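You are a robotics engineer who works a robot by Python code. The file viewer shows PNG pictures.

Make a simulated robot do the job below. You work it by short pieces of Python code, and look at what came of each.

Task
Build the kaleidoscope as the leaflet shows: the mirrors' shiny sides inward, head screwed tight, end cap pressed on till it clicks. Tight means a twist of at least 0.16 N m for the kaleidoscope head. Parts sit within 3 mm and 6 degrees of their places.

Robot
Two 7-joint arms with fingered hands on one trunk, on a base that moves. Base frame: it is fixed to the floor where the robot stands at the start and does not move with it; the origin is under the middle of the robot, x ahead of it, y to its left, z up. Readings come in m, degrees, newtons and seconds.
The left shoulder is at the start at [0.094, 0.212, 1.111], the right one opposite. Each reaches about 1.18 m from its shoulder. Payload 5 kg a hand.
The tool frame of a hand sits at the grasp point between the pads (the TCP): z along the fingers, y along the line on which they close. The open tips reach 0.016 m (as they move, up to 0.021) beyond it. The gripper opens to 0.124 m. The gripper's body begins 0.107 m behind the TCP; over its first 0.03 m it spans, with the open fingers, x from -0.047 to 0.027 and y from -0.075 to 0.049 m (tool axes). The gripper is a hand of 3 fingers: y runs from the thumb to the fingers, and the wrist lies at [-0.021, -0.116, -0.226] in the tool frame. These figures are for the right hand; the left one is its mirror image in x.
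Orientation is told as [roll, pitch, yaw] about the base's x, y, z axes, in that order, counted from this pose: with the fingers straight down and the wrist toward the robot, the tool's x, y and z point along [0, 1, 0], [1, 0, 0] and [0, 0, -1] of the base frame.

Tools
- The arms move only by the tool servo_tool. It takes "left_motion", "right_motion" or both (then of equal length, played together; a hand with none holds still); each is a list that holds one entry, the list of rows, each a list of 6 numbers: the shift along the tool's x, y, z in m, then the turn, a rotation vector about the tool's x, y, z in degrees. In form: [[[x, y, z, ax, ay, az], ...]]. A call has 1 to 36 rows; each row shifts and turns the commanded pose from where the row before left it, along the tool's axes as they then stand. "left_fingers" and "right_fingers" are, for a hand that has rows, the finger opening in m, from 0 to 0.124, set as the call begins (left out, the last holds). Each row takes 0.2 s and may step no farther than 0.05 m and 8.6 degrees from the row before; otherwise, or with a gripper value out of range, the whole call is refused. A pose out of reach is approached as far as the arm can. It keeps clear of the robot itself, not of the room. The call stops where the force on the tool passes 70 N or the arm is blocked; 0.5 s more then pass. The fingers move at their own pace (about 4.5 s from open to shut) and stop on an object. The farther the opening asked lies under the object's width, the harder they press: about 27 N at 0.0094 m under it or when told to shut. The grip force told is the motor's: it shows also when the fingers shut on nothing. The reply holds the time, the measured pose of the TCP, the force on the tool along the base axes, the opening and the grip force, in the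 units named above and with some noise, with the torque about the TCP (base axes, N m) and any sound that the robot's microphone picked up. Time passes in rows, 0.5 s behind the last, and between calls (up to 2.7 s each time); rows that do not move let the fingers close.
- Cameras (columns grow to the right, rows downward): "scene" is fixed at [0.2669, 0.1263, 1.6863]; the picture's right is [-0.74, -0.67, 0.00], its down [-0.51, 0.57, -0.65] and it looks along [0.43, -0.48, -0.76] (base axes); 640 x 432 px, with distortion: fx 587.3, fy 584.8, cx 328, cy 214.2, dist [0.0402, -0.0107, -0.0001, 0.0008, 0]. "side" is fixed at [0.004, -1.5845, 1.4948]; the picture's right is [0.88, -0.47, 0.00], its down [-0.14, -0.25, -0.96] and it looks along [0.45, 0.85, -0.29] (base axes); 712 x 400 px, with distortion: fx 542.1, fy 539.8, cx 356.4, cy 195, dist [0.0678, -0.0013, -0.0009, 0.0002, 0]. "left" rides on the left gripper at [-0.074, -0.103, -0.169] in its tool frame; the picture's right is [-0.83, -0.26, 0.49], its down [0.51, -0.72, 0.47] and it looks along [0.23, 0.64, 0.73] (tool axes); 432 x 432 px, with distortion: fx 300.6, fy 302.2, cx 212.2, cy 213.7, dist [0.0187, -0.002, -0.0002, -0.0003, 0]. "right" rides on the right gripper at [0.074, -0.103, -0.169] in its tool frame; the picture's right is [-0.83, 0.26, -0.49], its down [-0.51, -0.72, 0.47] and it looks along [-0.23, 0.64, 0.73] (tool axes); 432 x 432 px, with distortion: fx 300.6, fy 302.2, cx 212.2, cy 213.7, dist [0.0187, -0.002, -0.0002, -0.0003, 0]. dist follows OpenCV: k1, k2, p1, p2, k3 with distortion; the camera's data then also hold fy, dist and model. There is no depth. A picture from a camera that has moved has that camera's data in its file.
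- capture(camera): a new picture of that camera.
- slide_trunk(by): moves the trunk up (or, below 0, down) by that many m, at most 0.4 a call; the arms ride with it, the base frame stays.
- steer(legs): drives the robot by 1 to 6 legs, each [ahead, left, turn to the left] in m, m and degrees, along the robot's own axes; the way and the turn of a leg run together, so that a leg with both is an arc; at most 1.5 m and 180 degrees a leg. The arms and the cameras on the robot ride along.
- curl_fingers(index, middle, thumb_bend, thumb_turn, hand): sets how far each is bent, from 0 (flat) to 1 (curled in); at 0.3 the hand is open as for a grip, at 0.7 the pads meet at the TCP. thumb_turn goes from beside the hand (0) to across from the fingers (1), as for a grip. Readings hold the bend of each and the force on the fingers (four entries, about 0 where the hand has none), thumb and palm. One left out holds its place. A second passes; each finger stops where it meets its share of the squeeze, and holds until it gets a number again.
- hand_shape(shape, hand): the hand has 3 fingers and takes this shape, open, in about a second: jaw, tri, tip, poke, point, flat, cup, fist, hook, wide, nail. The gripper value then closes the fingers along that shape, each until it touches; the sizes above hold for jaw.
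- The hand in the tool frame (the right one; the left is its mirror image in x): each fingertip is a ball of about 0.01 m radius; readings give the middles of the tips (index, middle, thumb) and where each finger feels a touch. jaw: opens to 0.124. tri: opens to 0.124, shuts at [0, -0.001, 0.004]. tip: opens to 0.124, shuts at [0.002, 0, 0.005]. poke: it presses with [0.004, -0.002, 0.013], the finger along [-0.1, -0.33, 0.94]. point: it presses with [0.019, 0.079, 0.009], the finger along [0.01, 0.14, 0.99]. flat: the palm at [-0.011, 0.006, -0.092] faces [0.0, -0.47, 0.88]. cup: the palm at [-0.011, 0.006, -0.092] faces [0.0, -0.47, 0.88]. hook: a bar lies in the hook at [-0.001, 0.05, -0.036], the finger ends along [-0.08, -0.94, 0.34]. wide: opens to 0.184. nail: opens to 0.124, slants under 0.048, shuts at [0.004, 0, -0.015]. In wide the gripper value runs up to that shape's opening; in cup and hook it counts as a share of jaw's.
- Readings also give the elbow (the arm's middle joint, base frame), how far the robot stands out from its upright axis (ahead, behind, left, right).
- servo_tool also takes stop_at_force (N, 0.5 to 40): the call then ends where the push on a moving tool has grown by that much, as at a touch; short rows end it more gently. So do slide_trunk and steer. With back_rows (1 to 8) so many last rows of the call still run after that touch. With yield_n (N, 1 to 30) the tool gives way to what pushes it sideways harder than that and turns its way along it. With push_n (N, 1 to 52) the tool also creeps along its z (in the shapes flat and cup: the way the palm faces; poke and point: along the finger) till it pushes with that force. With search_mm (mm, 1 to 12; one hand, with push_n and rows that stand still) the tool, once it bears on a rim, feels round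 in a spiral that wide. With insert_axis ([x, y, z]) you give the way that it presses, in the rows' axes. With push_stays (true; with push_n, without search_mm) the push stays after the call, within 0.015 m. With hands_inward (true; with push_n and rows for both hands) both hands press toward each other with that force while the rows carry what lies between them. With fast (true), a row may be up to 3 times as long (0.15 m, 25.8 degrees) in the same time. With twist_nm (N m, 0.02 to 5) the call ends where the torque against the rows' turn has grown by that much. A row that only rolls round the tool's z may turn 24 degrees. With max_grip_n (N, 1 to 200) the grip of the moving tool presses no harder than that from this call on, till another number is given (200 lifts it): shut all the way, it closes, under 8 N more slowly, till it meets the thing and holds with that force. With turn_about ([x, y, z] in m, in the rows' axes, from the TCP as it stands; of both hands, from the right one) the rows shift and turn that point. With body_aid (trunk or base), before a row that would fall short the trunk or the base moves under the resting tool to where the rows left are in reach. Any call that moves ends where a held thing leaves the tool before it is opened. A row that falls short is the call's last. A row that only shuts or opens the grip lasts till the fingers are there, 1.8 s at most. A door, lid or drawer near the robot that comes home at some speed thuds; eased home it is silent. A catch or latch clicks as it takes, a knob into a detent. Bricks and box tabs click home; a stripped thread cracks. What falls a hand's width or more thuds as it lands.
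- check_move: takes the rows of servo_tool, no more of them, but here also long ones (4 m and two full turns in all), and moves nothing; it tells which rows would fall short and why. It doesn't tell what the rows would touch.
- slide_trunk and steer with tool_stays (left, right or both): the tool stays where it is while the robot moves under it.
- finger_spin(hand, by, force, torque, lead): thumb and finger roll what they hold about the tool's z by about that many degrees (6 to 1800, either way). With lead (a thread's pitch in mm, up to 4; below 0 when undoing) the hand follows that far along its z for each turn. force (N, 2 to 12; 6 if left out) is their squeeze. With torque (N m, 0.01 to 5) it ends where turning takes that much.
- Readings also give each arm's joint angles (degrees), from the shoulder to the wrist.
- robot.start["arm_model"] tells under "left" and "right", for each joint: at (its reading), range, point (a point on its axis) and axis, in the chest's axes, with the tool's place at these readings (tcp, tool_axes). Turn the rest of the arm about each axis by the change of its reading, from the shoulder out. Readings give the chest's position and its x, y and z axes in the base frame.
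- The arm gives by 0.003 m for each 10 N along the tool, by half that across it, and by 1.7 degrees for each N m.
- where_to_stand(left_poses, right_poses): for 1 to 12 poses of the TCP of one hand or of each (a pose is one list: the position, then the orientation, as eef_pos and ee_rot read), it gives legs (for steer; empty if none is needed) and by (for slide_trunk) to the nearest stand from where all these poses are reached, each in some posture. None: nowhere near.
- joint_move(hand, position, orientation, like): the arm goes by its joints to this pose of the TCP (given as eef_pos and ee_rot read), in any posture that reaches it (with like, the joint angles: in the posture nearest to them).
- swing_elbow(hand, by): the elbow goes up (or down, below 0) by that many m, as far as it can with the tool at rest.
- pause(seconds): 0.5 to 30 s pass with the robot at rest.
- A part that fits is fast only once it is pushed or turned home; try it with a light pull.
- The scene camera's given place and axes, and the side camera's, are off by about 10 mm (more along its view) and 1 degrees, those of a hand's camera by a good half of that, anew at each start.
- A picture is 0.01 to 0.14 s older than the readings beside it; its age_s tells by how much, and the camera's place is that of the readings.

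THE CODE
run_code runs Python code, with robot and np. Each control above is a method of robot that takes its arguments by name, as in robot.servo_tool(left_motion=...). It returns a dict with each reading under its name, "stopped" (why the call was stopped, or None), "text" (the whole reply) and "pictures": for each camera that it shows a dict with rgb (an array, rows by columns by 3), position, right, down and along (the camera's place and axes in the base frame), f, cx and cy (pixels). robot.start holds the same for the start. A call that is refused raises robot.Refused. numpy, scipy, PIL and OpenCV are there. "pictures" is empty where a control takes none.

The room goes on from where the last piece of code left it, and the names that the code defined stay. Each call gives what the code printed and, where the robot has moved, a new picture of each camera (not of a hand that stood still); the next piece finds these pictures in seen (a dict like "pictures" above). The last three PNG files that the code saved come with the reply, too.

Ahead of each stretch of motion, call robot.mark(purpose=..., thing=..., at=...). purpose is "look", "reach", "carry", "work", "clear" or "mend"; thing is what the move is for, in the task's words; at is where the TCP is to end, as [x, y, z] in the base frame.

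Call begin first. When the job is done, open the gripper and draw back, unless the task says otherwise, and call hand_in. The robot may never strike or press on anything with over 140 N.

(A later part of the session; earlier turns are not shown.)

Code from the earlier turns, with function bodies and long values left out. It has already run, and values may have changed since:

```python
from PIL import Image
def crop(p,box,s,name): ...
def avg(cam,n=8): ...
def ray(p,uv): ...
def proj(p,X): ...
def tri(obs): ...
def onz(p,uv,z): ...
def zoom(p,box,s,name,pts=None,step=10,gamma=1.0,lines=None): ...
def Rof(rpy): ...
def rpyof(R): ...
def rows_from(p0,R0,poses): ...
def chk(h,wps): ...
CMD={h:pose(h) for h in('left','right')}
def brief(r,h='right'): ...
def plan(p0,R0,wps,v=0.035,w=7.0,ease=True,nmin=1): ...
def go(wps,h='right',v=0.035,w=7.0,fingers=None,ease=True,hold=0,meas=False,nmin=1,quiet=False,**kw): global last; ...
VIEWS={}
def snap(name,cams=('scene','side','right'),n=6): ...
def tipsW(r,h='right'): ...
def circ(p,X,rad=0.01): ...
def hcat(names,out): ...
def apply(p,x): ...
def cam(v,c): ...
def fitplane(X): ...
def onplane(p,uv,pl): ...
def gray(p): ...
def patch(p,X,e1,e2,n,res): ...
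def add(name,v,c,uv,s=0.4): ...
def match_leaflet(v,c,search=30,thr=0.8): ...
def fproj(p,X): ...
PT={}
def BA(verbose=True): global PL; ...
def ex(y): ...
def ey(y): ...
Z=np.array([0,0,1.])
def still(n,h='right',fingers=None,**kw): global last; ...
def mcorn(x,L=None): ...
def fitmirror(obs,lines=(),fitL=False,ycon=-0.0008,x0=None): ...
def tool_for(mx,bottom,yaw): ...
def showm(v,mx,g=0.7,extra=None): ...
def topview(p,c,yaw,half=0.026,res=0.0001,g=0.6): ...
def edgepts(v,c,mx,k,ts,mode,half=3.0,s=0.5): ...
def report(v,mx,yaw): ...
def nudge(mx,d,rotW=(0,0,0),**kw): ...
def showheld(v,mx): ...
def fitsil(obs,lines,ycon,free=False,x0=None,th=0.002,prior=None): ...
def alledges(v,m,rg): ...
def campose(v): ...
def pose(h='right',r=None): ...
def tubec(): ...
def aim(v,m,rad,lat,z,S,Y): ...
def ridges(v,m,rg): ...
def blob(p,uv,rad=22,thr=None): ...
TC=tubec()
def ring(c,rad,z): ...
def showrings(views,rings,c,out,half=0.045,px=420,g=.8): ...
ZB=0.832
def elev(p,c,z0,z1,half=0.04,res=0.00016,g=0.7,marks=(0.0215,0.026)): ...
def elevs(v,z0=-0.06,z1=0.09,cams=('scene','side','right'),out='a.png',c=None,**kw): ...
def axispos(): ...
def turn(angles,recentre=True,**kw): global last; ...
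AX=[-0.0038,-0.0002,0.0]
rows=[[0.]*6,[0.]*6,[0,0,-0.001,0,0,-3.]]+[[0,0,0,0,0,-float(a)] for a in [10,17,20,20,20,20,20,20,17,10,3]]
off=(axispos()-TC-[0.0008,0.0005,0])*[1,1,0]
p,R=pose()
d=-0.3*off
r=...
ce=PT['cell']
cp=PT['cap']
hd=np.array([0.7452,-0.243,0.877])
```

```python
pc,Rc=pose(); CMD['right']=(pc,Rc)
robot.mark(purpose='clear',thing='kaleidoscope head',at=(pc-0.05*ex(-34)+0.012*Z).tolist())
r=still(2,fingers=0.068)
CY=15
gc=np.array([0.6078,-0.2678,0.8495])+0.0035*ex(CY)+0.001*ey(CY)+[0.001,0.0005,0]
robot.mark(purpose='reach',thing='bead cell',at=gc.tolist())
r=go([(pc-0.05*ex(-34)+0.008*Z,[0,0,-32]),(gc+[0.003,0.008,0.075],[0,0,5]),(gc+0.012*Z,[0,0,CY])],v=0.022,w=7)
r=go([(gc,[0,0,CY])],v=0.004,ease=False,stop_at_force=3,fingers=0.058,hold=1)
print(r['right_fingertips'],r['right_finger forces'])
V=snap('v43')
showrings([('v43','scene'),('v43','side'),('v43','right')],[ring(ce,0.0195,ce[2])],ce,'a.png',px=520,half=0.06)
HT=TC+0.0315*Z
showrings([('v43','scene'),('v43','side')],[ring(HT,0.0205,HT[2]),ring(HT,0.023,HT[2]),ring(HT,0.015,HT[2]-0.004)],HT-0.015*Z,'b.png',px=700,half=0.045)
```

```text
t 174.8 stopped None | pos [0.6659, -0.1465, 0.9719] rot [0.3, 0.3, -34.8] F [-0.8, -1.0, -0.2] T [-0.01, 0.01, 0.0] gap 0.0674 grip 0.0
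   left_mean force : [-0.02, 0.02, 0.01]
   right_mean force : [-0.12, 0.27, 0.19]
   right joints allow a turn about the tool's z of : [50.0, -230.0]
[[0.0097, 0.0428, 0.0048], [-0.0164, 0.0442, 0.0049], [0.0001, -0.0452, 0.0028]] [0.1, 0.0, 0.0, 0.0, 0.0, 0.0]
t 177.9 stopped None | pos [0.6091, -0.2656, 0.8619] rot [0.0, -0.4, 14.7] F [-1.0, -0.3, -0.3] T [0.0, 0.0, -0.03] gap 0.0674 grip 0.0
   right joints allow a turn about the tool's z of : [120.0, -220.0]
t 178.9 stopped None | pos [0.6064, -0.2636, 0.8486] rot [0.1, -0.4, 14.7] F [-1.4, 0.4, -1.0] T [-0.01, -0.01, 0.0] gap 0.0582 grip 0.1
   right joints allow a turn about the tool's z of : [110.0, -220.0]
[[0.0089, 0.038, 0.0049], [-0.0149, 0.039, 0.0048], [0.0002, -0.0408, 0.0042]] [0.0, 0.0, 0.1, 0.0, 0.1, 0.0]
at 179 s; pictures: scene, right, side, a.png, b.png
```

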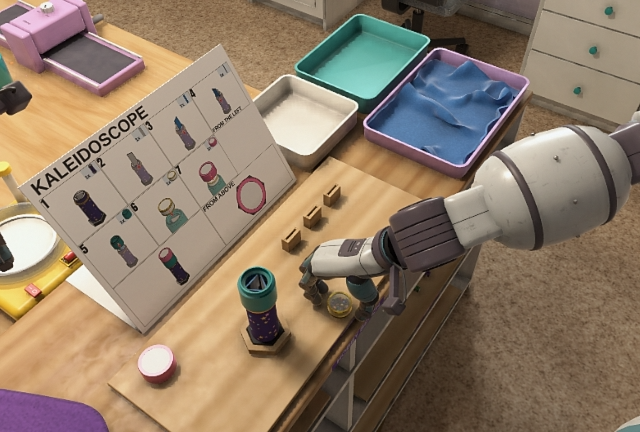

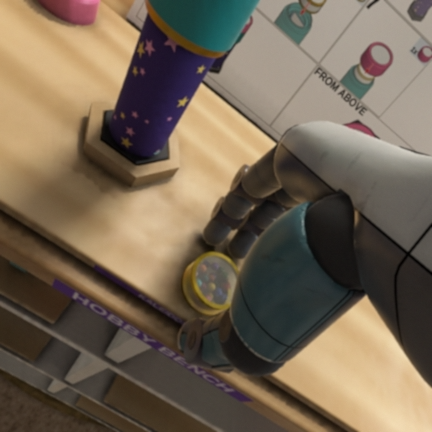

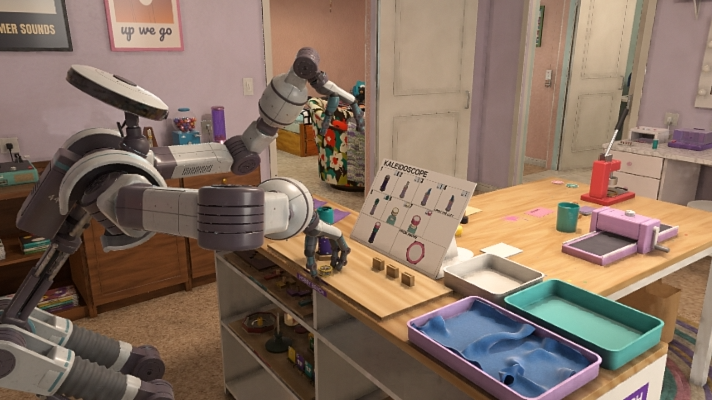

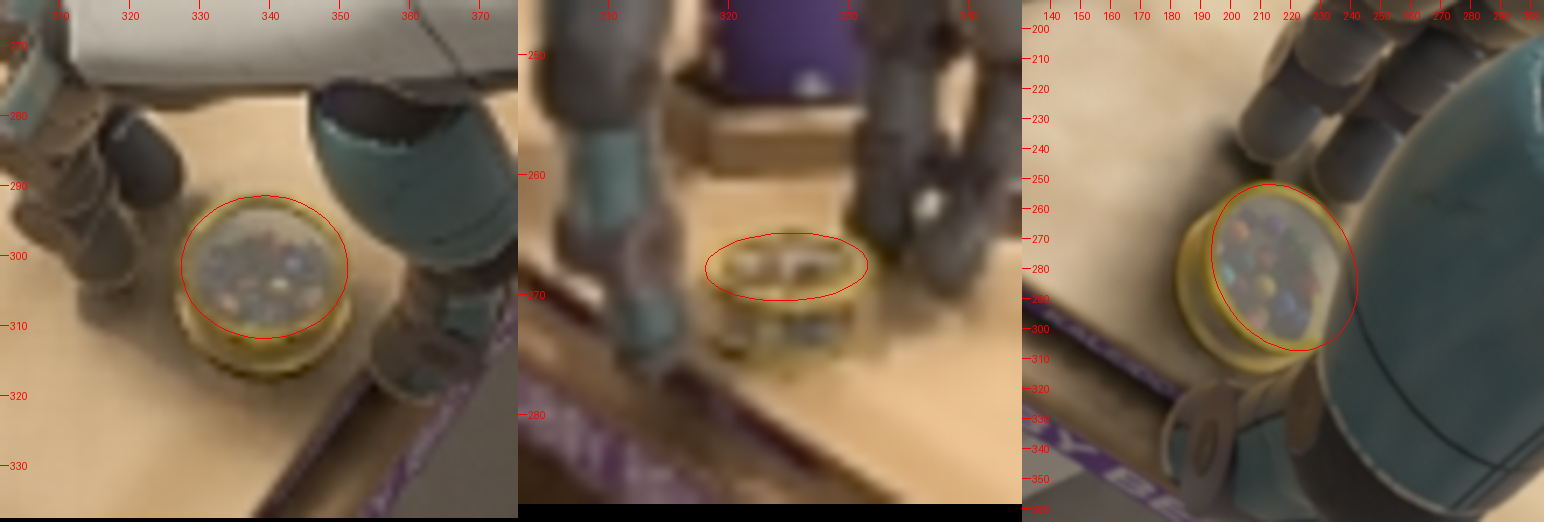

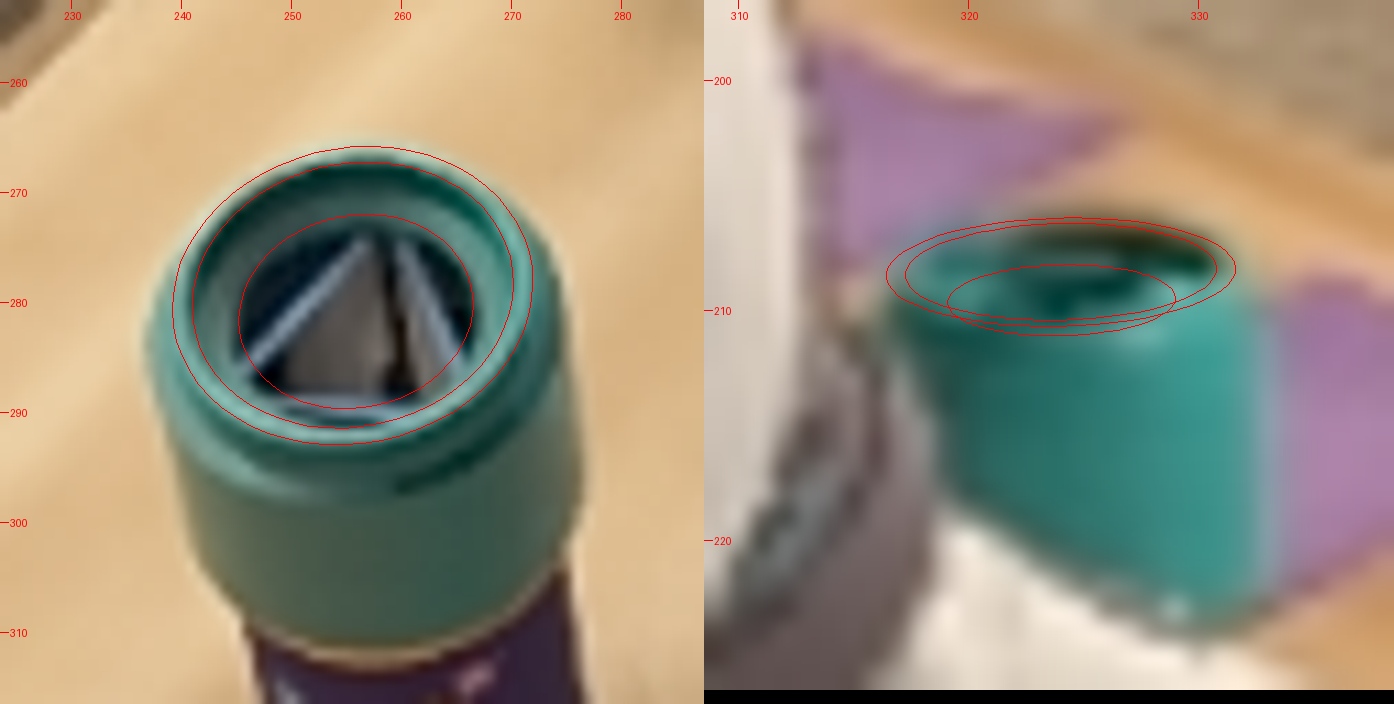

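```python
r=still(5,fingers=0.0,max_grip_n=6)
if r['right_finger forces'][4]<4: r=still(3)
V=snap('v44',n=4)
ok=min(r['right_finger forces'][0],r['right_finger forces'][1],r['right_finger forces'][4])>0.8
print(ok)
def circ3(P3):
    P3=np.array(P3)[:,:2]; A=2*(P3[1:]-P3[0]); b=(P3[1:]**2).sum(1)-(P3[0]**2).sum(); c=np.linalg.solve(A,b); return c,np.linalg.norm(P3[0]-c)
if ok:
    print(circ3(r['right_touch']),circ3(r['right_fingertips']))
    PY=65; AXc=np.array([-0.0036,-0.001,0])
    pt=HT-Rof([0,0,PY])@AXc+[0.0005,0.0007,0.0166+0.006]
    robot.mark(purpose='carry',thing='bead cell',at=(pt-0.011*Z).tolist())
    r=go([(gc+0.03*Z,[0,0,CY+3]),(gc*[1,1,0]+[0.012,0.025,0.975],[0,0,42]),(pt+[-0.018,-0.04,0.012],[0,0,60]),(pt,[0,0,PY])],v=0.018,hold=2)
    print(r['right_fingertips'],r['right_finger forces'])
    V=snap('v45')
    showrings([('v45','scene'),('v45','side'),('v45','right')],[ring(HT,0.0195,HT[2]+0.024),ring(HT,0.023,HT[2])],HT+0.005*Z,'b.png',px=520,half=0.045)
    elevs('v45',c=HT,z0=-0.07,z1=0.06,marks=(0.0195,0.026))
    zoom(VIEWS['v44']['right'],(165,235,255,335),6,'c1.png',gamma=.7);zoom(V['right'],(165,235,255,335),6,'c2.png',gamma=.7);hcat(['c1.png','c2.png'],'c.png')
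```

```text
t 181.4 stopped None | pos [0.6066, -0.2637, 0.8491] rot [0.1, -0.4, 14.7] F [0.5, 0.5, 0.8] T [-0.03, -0.01, 0.03] gap 0.0324 grip 5.3
   left_mean force : [0.2, -0.01, 0.01]
   right_mean force : [0.01, 0.21, 0.14]
   right_touch : [[0.0047, 0.0165, 0.0049], [-0.0121, 0.0163, 0.0053], [-0.0003, -0.0205, 0.0044]]
   right joints allow a turn about the tool's z of : [110.0, -220.0]
[[0.0094, 0.0243, 0.0044], [-0.0151, 0.0227, 0.0057], [0.0002, -0.0289, 0.0032]] [3.6, 1.6, 0.0, 0.0, 5.5, 0.1]
True
(array([-0.0035, -0.0012]), np.float64(0.01953122035778838)) (array([-0.0012, -0.0013]), np.float64(0.027680472021668852))
t 185.0 stopped None | pos [0.6582, -0.1485, 1.0124] rot [0.1, 0.0, 64.7] F [0.5, -0.1, 0.1] T [0.0, 0.0, 0.01] gap 0.029 grip 6.0
   left_mean force : [-0.31, 0.02, -0.31]
   right_mean force : [-0.22, 0.5, -0.41]
   right_touch : [[0.0052, 0.0167, 0.0054], [-0.0122, 0.0157, 0.0044], [-0.0003, -0.0212, 0.0041]]
   right joints allow a turn about the tool's z of : [150.0, -130.0]
[[0.0078, 0.0231, 0.005], [-0.0162, 0.0231, 0.0046], [-0.0002, -0.0294, 0.0047]] [4.3, 1.5, 0.1, 0.0, 6.0, 0.0]
right dir [-0.56 -0.83  0.  ]
right dir [ 0.91 -0.42  0.  ]
right dir [ 0.46 -0.89  0.  ]
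at 185 s; pictures: scene, right, side, b.png, a.png, c.png
```

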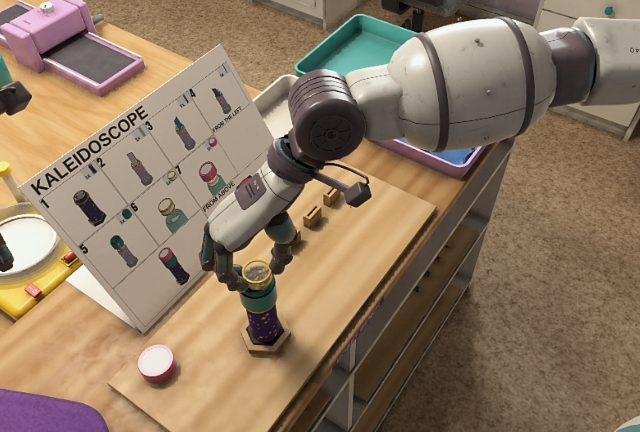

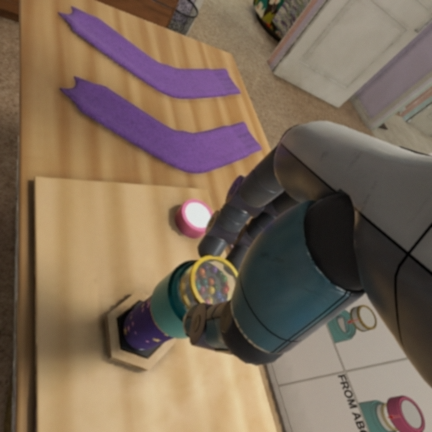

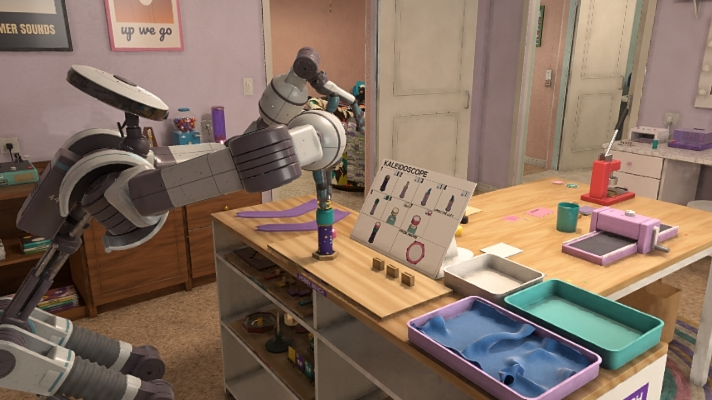

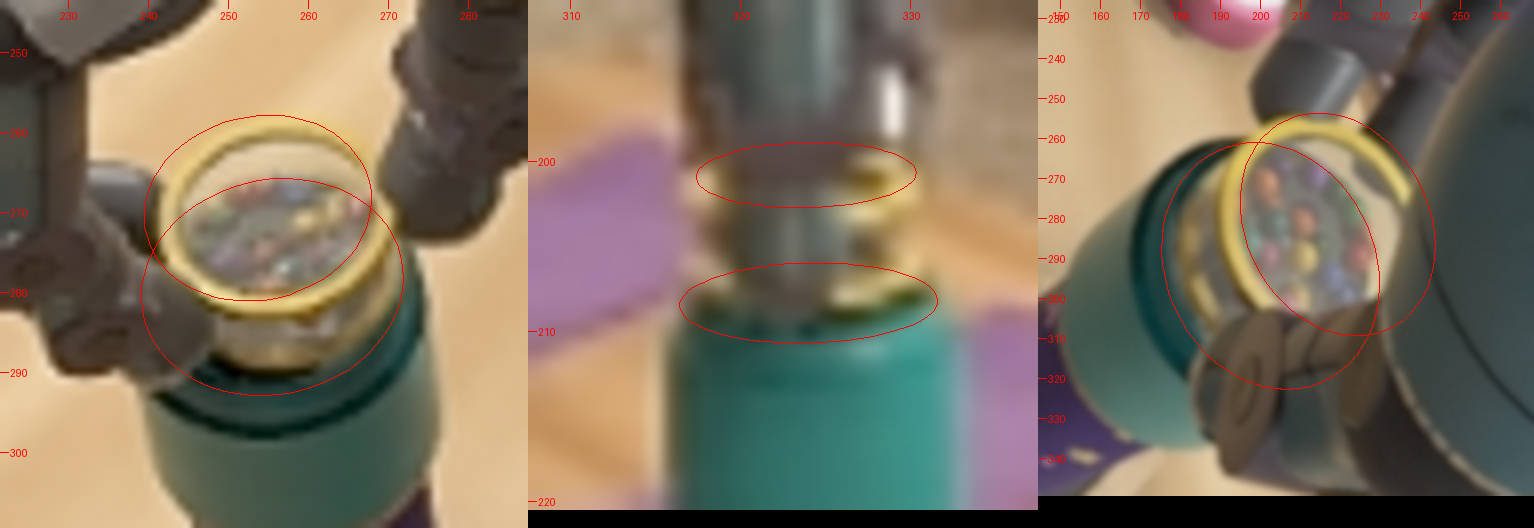

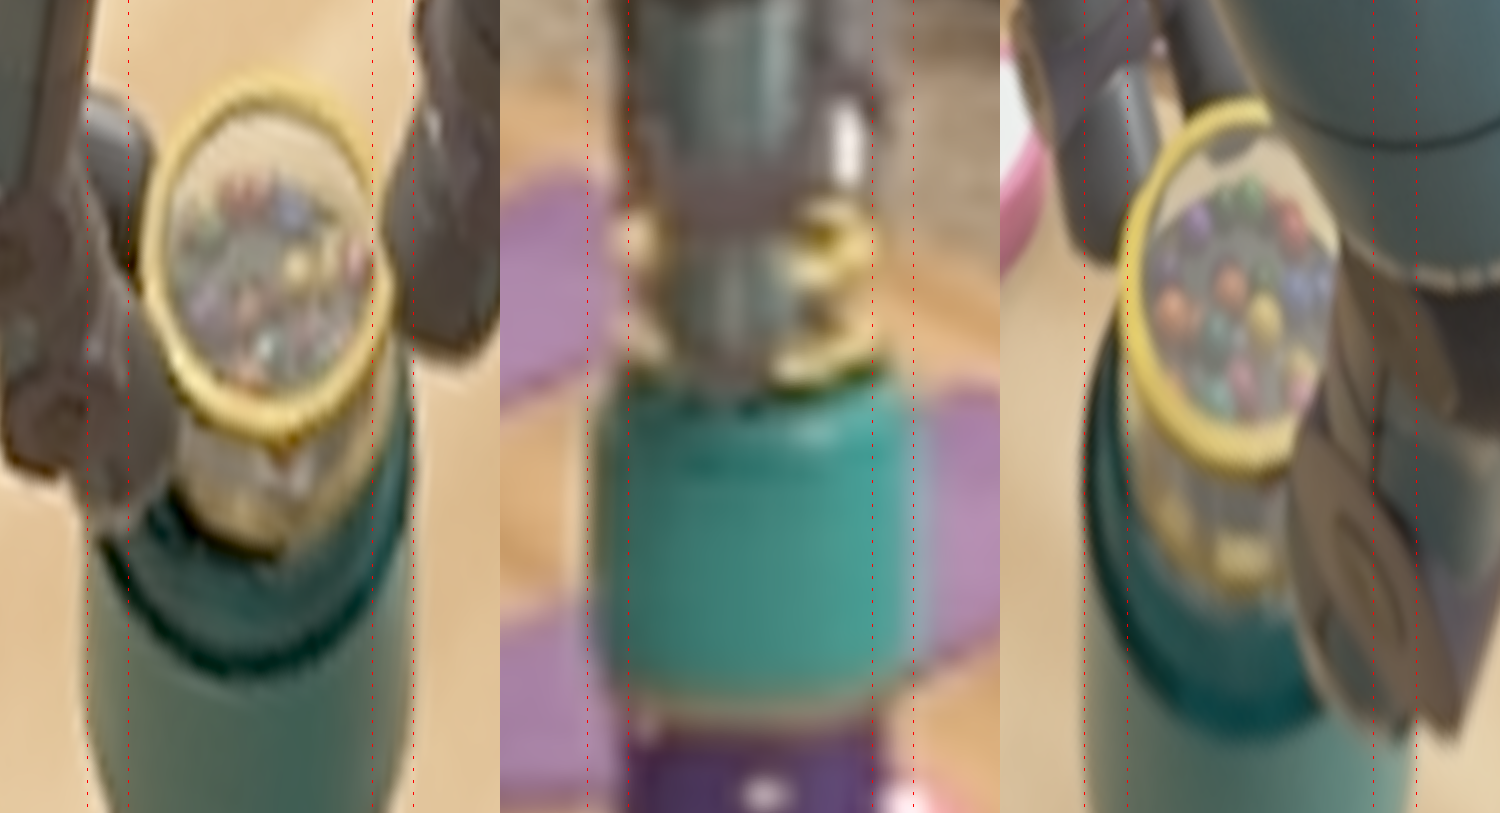

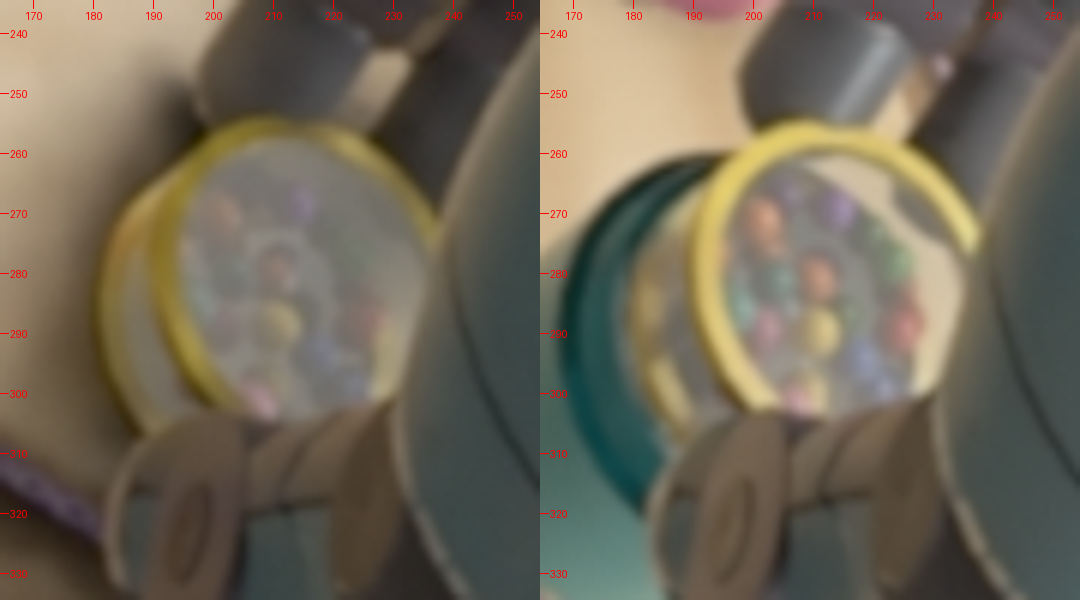

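```python
pc,Rc=CMD['right']
r=go([(pc+[0.0016,0.001,-0.0035],Rc)],v=0.003,stop_at_force=3,hold=2)
print(CMD['right'][0])
V=snap('v46'); elevs('v46',c=HT,z0=-0.07,z1=0.06,marks=(0.0195,0.026))
```

```text
t 186.4 stopped None | pos [0.6619, -0.1486, 1.0068] rot [0.1, -0.1, 64.7] F [0.1, 0.4, 0.5] T [-0.01, 0.0, 0.0] gap 0.0285 grip 5.8
   left_mean force : [-0.03, 0.21, -0.33]
   right_mean force : [0.05, 0.14, -0.12]
   right_touch : [[0.0048, 0.016, 0.0049], [-0.0124, 0.0154, 0.0055], [-0.0001, -0.0206, 0.0047]]
   right joints allow a turn about the tool's z of : [150.0, -130.0]
[ 0.6613 -0.147   1.0079]
right dir [-0.56 -0.83  0.  ]
right dir [ 0.91 -0.42  0.  ]
right dir [ 0.47 -0.88  0.  ]
at 186 s; pictures: scene, right, side, a.png
```

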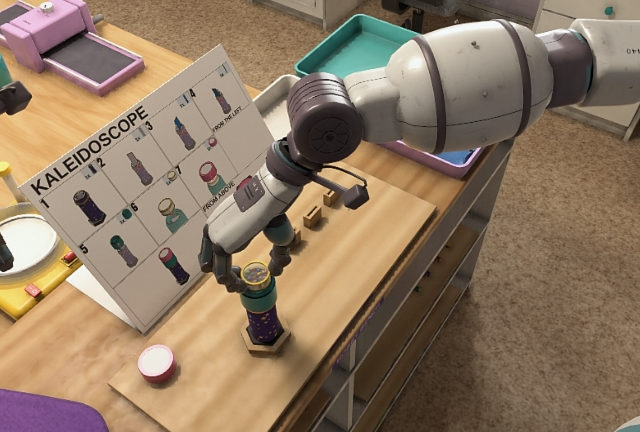

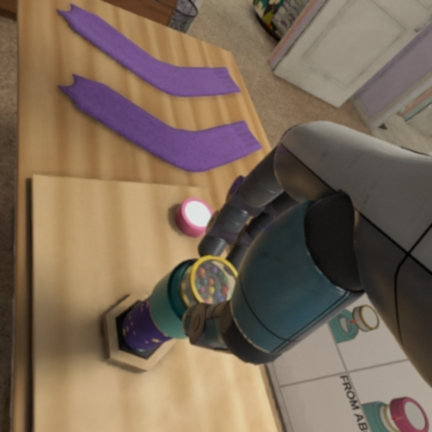

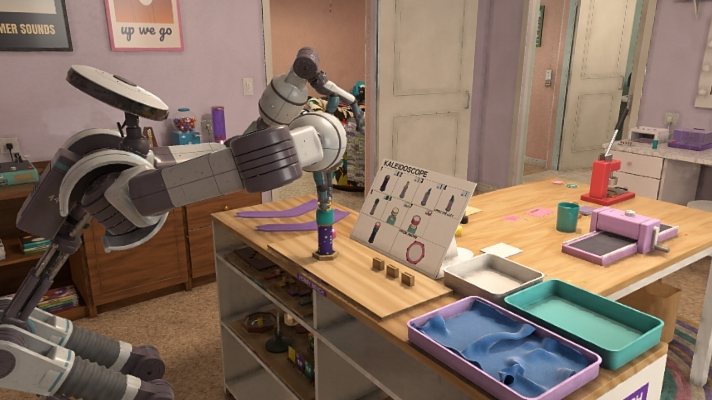

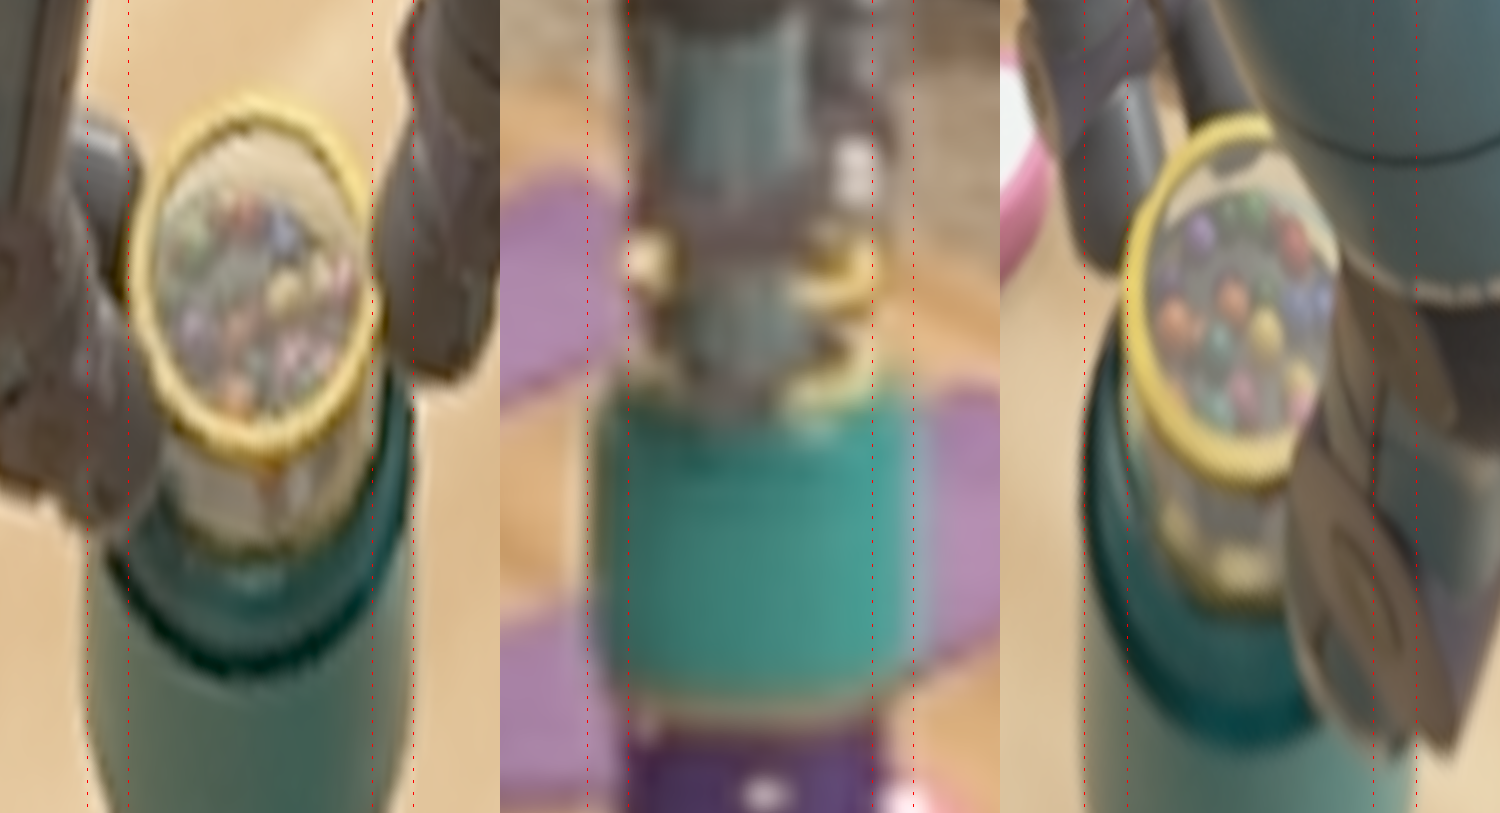

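```python
pc,Rc=CMD['right']
a=pc+[0.0004,0.0005,-0.0005]
r=go([(a,Rc),(a-0.009*Z,Rc)],v=0.0012,stop_at_force=2.5,ease=False)
print(r['right_finger forces'])
V=snap('v47'); elevs('v47',c=HT,z0=-0.07,z1=0.06,marks=(0.0195,0.026))
```

```text
t 188.2 stopped stopped in row 6 (right hand): the force on the tool changed by as much as was asked; the commanded pose now lies on the row's line, as far along as the tool got | pos [0.6617, -0.1473, 1.0057] rot [0.1, -0.1, 64.7] F [-0.4, -0.6, 1.0] T [0.0, -0.03, 0.03] gap 0.0313 grip 6.8
   right_touch : [[0.0051, 0.0162, 0.0052], [-0.0107, 0.0171, 0.0086], [0.0006, -0.0203, 0.0037]]
   right joints allow a turn about the tool's z of : [150.0, -130.0]
   stopped in row 6 (right hand) : the force on the tool changed by as much as was asked; the commanded pose now lies on the row's line, as far along as the tool got
[4.6, 2.6, 0.0, 0.0, 6.4, 0.0]
right dir [-0.56 -0.83  0.  ]
right dir [ 0.91 -0.42  0.  ]
right dir [ 0.46 -0.89  0.  ]
at 188 s; pictures: scene, side, a.png
```

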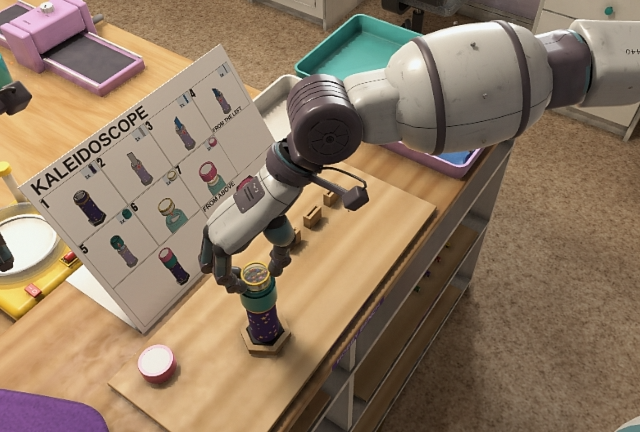

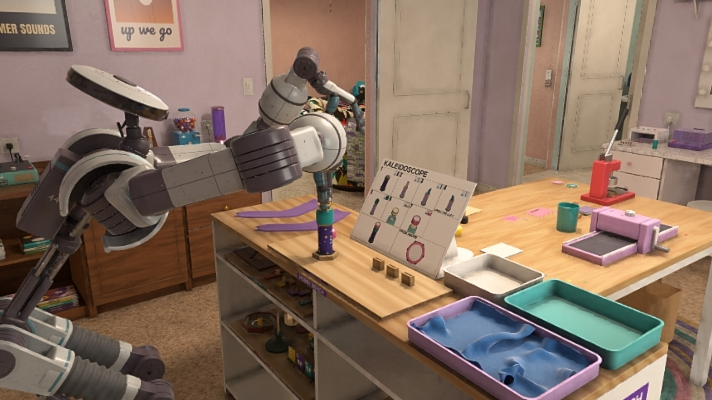

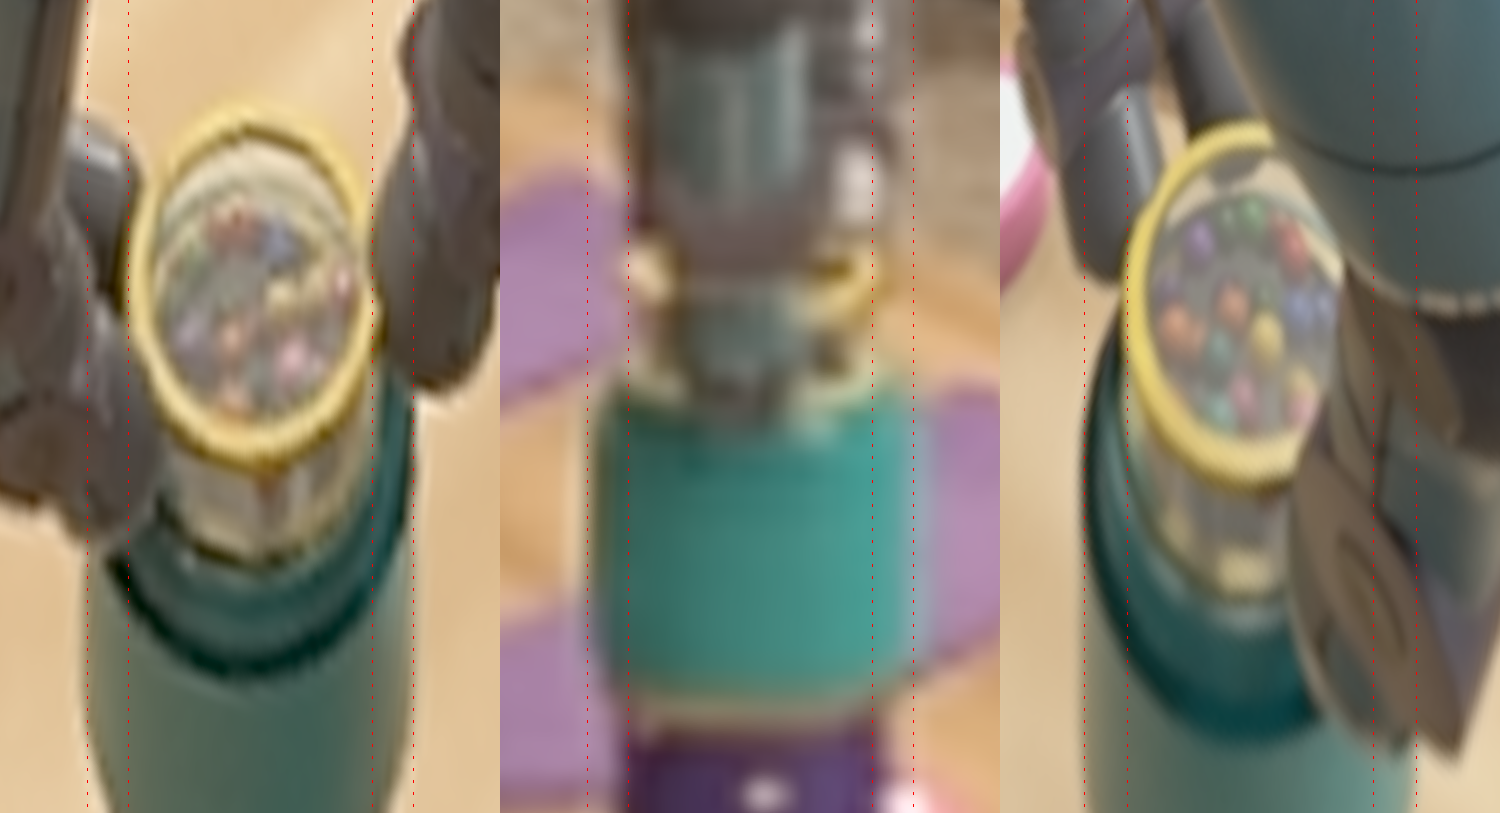

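```python
robot.mark(purpose='clear',thing='bead cell',at=(HT+0.04*Z).tolist())
r=still(3,fingers=0.056)
V=snap('v48'); elevs('v48',c=HT,z0=-0.07,z1=0.06,marks=(0.0195,0.026))
showrings([('v48','scene'),('v48','side'),('v48','right')],[ring(HT,0.0195,HT[2]+0.013),ring(HT,0.023,HT[2])],HT+0.005*Z,'b.png',px=520,half=0.04)
```

```text
t 190.1 stopped None | pos [0.6618, -0.1473, 1.0054] rot [0.1, -0.1, 64.7] F [0.6, 0.2, -0.6] T [0.0, -0.02, 0.04] gap 0.0552 grip 0.0
   left_mean force : [0.07, 0.05, 0.06]
   right_mean force : [0.19, -0.04, 0.11]
   right joints allow a turn about the tool's z of : [150.0, -130.0]
[[0.0088, 0.0374, 0.0046], [-0.0156, 0.0375, 0.0043], [-0.0007, -0.0402, 0.0037]] [0.0, 0.1, 0.0, 0.1, 0.0, 0.0]
right dir [-0.56 -0.83  0.  ]
right dir [ 0.91 -0.42  0.  ]
right dir [ 0.46 -0.89  0.  ]
at 190 s; pictures: scene, right, side, a.png, b.png
```

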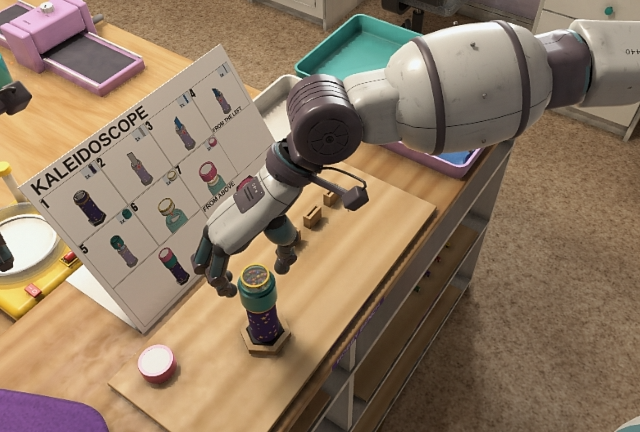

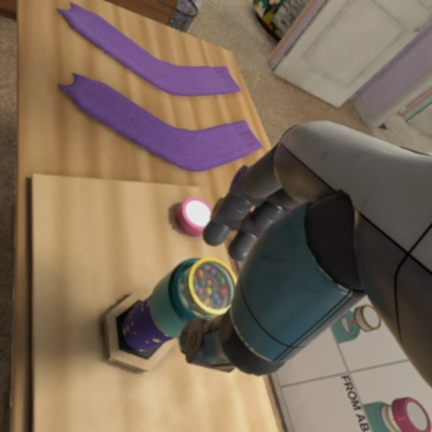

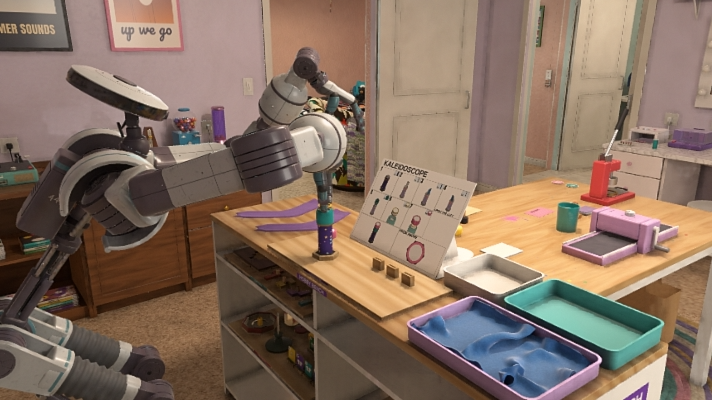

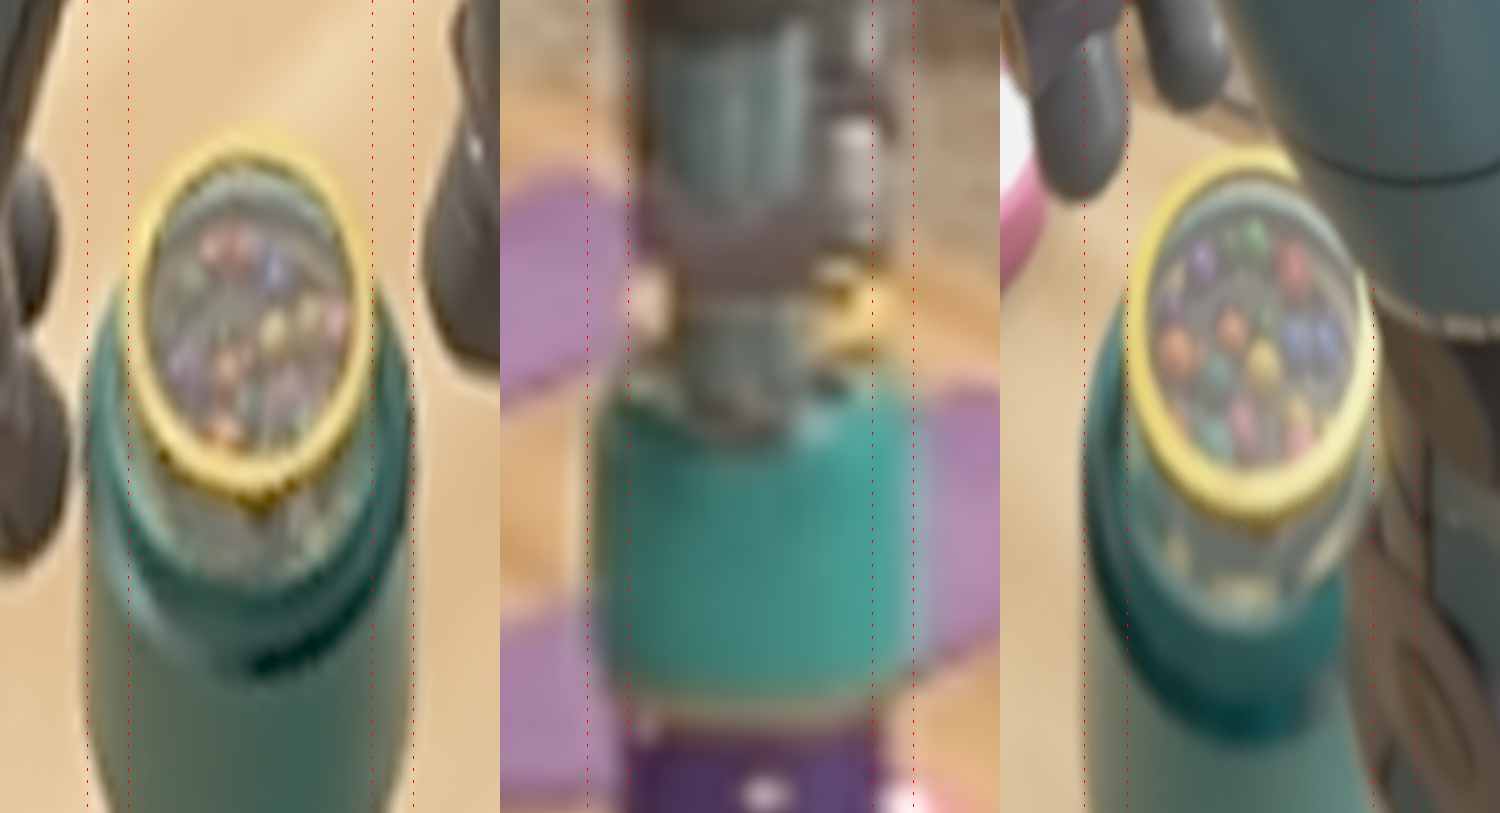

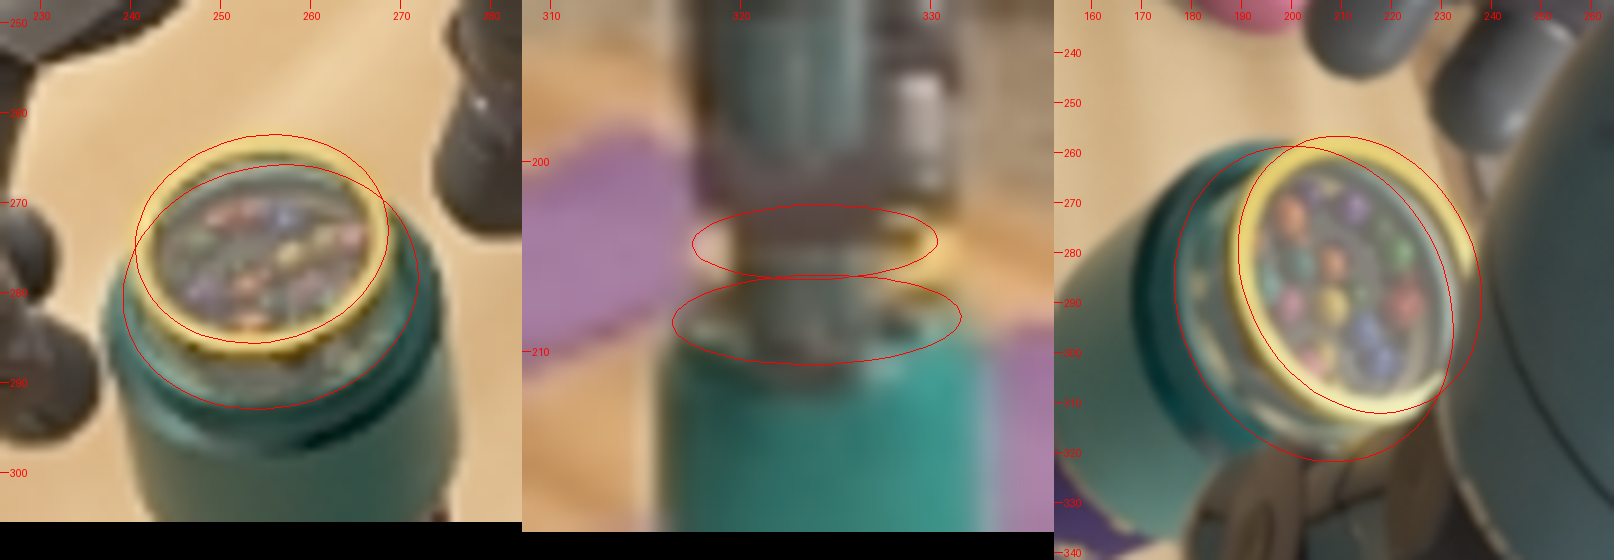

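```python
LY=-110; AXl=np.array([0.0037,-0.001,0])
gcap=np.array([0.7437,-0.0012,0.850])-Rof([0,0,LY])@AXl
pcap=HT-Rof([0,0,LY])@AXl+(0.018+0.0125+0.007)*Z
chk('left',[list(gcap+0.05*Z)+[0,0,LY],list(gcap)+[0,0,LY],list(gcap+0.15*Z)+[0,0,LY],list(pcap)+[0,0,LY],list(pcap-0.03*Z)+[0,0,LY]])
chk('right',[[0.66,-0.15,1.035,0,0,65],[0.60,-0.33,1.08,0,0,45]])
```

```text
every row is in reach
left fingertips at the last pose, as now bent (base frame): [[0.625, -0.213, 0.993], [0.648, -0.221, 0.992], [0.682, -0.082, 0.995]]
every row is in reach
right fingertips at the last pose, as now bent (base frame): [[0.619, -0.298, 1.075], [0.636, -0.316, 1.075], [0.571, -0.359, 1.076]]
at 190 s; pictures: scene, side
```

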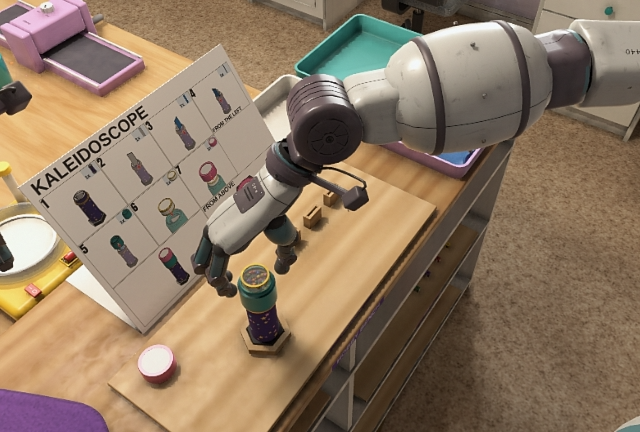

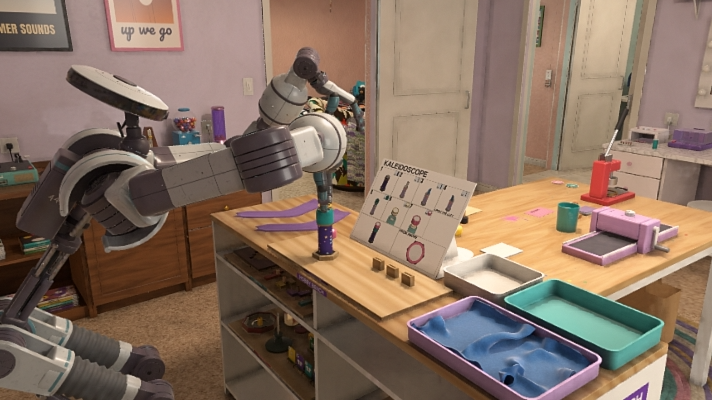

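```python
pc,Rc=pose(); CMD['right']=(pc,Rc)
robot.mark(purpose='clear',thing='bead cell',at=[0.60,-0.34,1.08])
r=go([(pc+[0,-0.001,0.028],Rc),([0.60,-0.34,1.08],[0,0,45])],v=0.028,fingers=0.09)
robot.mark(purpose='reach',thing='end cap',at=gcap.tolist())
CMD['left']=pose('left')
r=go([(gcap+[0.004,0.004,0.07],[0,0,LY+6]),(gcap+0.012*Z,[0,0,LY])],h='left',v=0.025,w=7,fingers=0.078)
V=snap('v49',cams=('scene','side','right','left'))
print(r['left_joint angles'],r['left_elbow'],r['left_fingertips'])
T=tipsW(r,'left')
p=cam('v49','scene');zoom(p,(100,310,220,420),6,'c1.png',lines=[circ(p,x) for x in T]+[proj(p,ring(cp,0.0267,cp[2]))],gamma=.8)
p=cam('v49','left');zoom(p,(160,190,300,390),4,'c2.png',lines=[circ(p,x) for x in T]+[proj(p,ring(cp,0.0267,cp[2]))],gamma=.8);hcat(['c1.png','c2.png'],'b.png')
elevs('v49',c=HT,z0=-0.07,z1=0.06,marks=(0.0195,0.026))
```

```text
t 192.8 stopped None | pos [0.6, -0.3414, 1.0797] rot [-0.2, -0.1, 45.2] F [-0.7, 0.3, 0.3] T [0.01, -0.02, -0.01] gap 0.0908 grip 0.0
   right joints allow a turn about the tool's z of : [180.0, -170.0]
t 197.2 stopped None | pos [0.7392, 0.0022, 0.8626] rot [0.0, -0.2, -110.0] F [-1.6, 0.1, -0.4] T [0.0, -0.03, -0.02] gap 0.079 grip 0.1
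   left joints allow a turn about the tool's z of : [120.0, -210.0]
[94.9, 22.3, -44.9, 87.7, 90.2, -97.6, -53.8] [0.4968, 0.371, 0.9024] [[-0.0083, 0.0476, 0.0048], [0.0146, 0.0485, 0.0048], [-0.0005, -0.0502, 0.0041]]
right dir [-0.56 -0.83  0.  ]
right dir [ 0.91 -0.42  0.  ]
right dir [ 0.75 -0.66  0.  ]
at 197 s; pictures: scene, right, left, side, b.png, a.png
```

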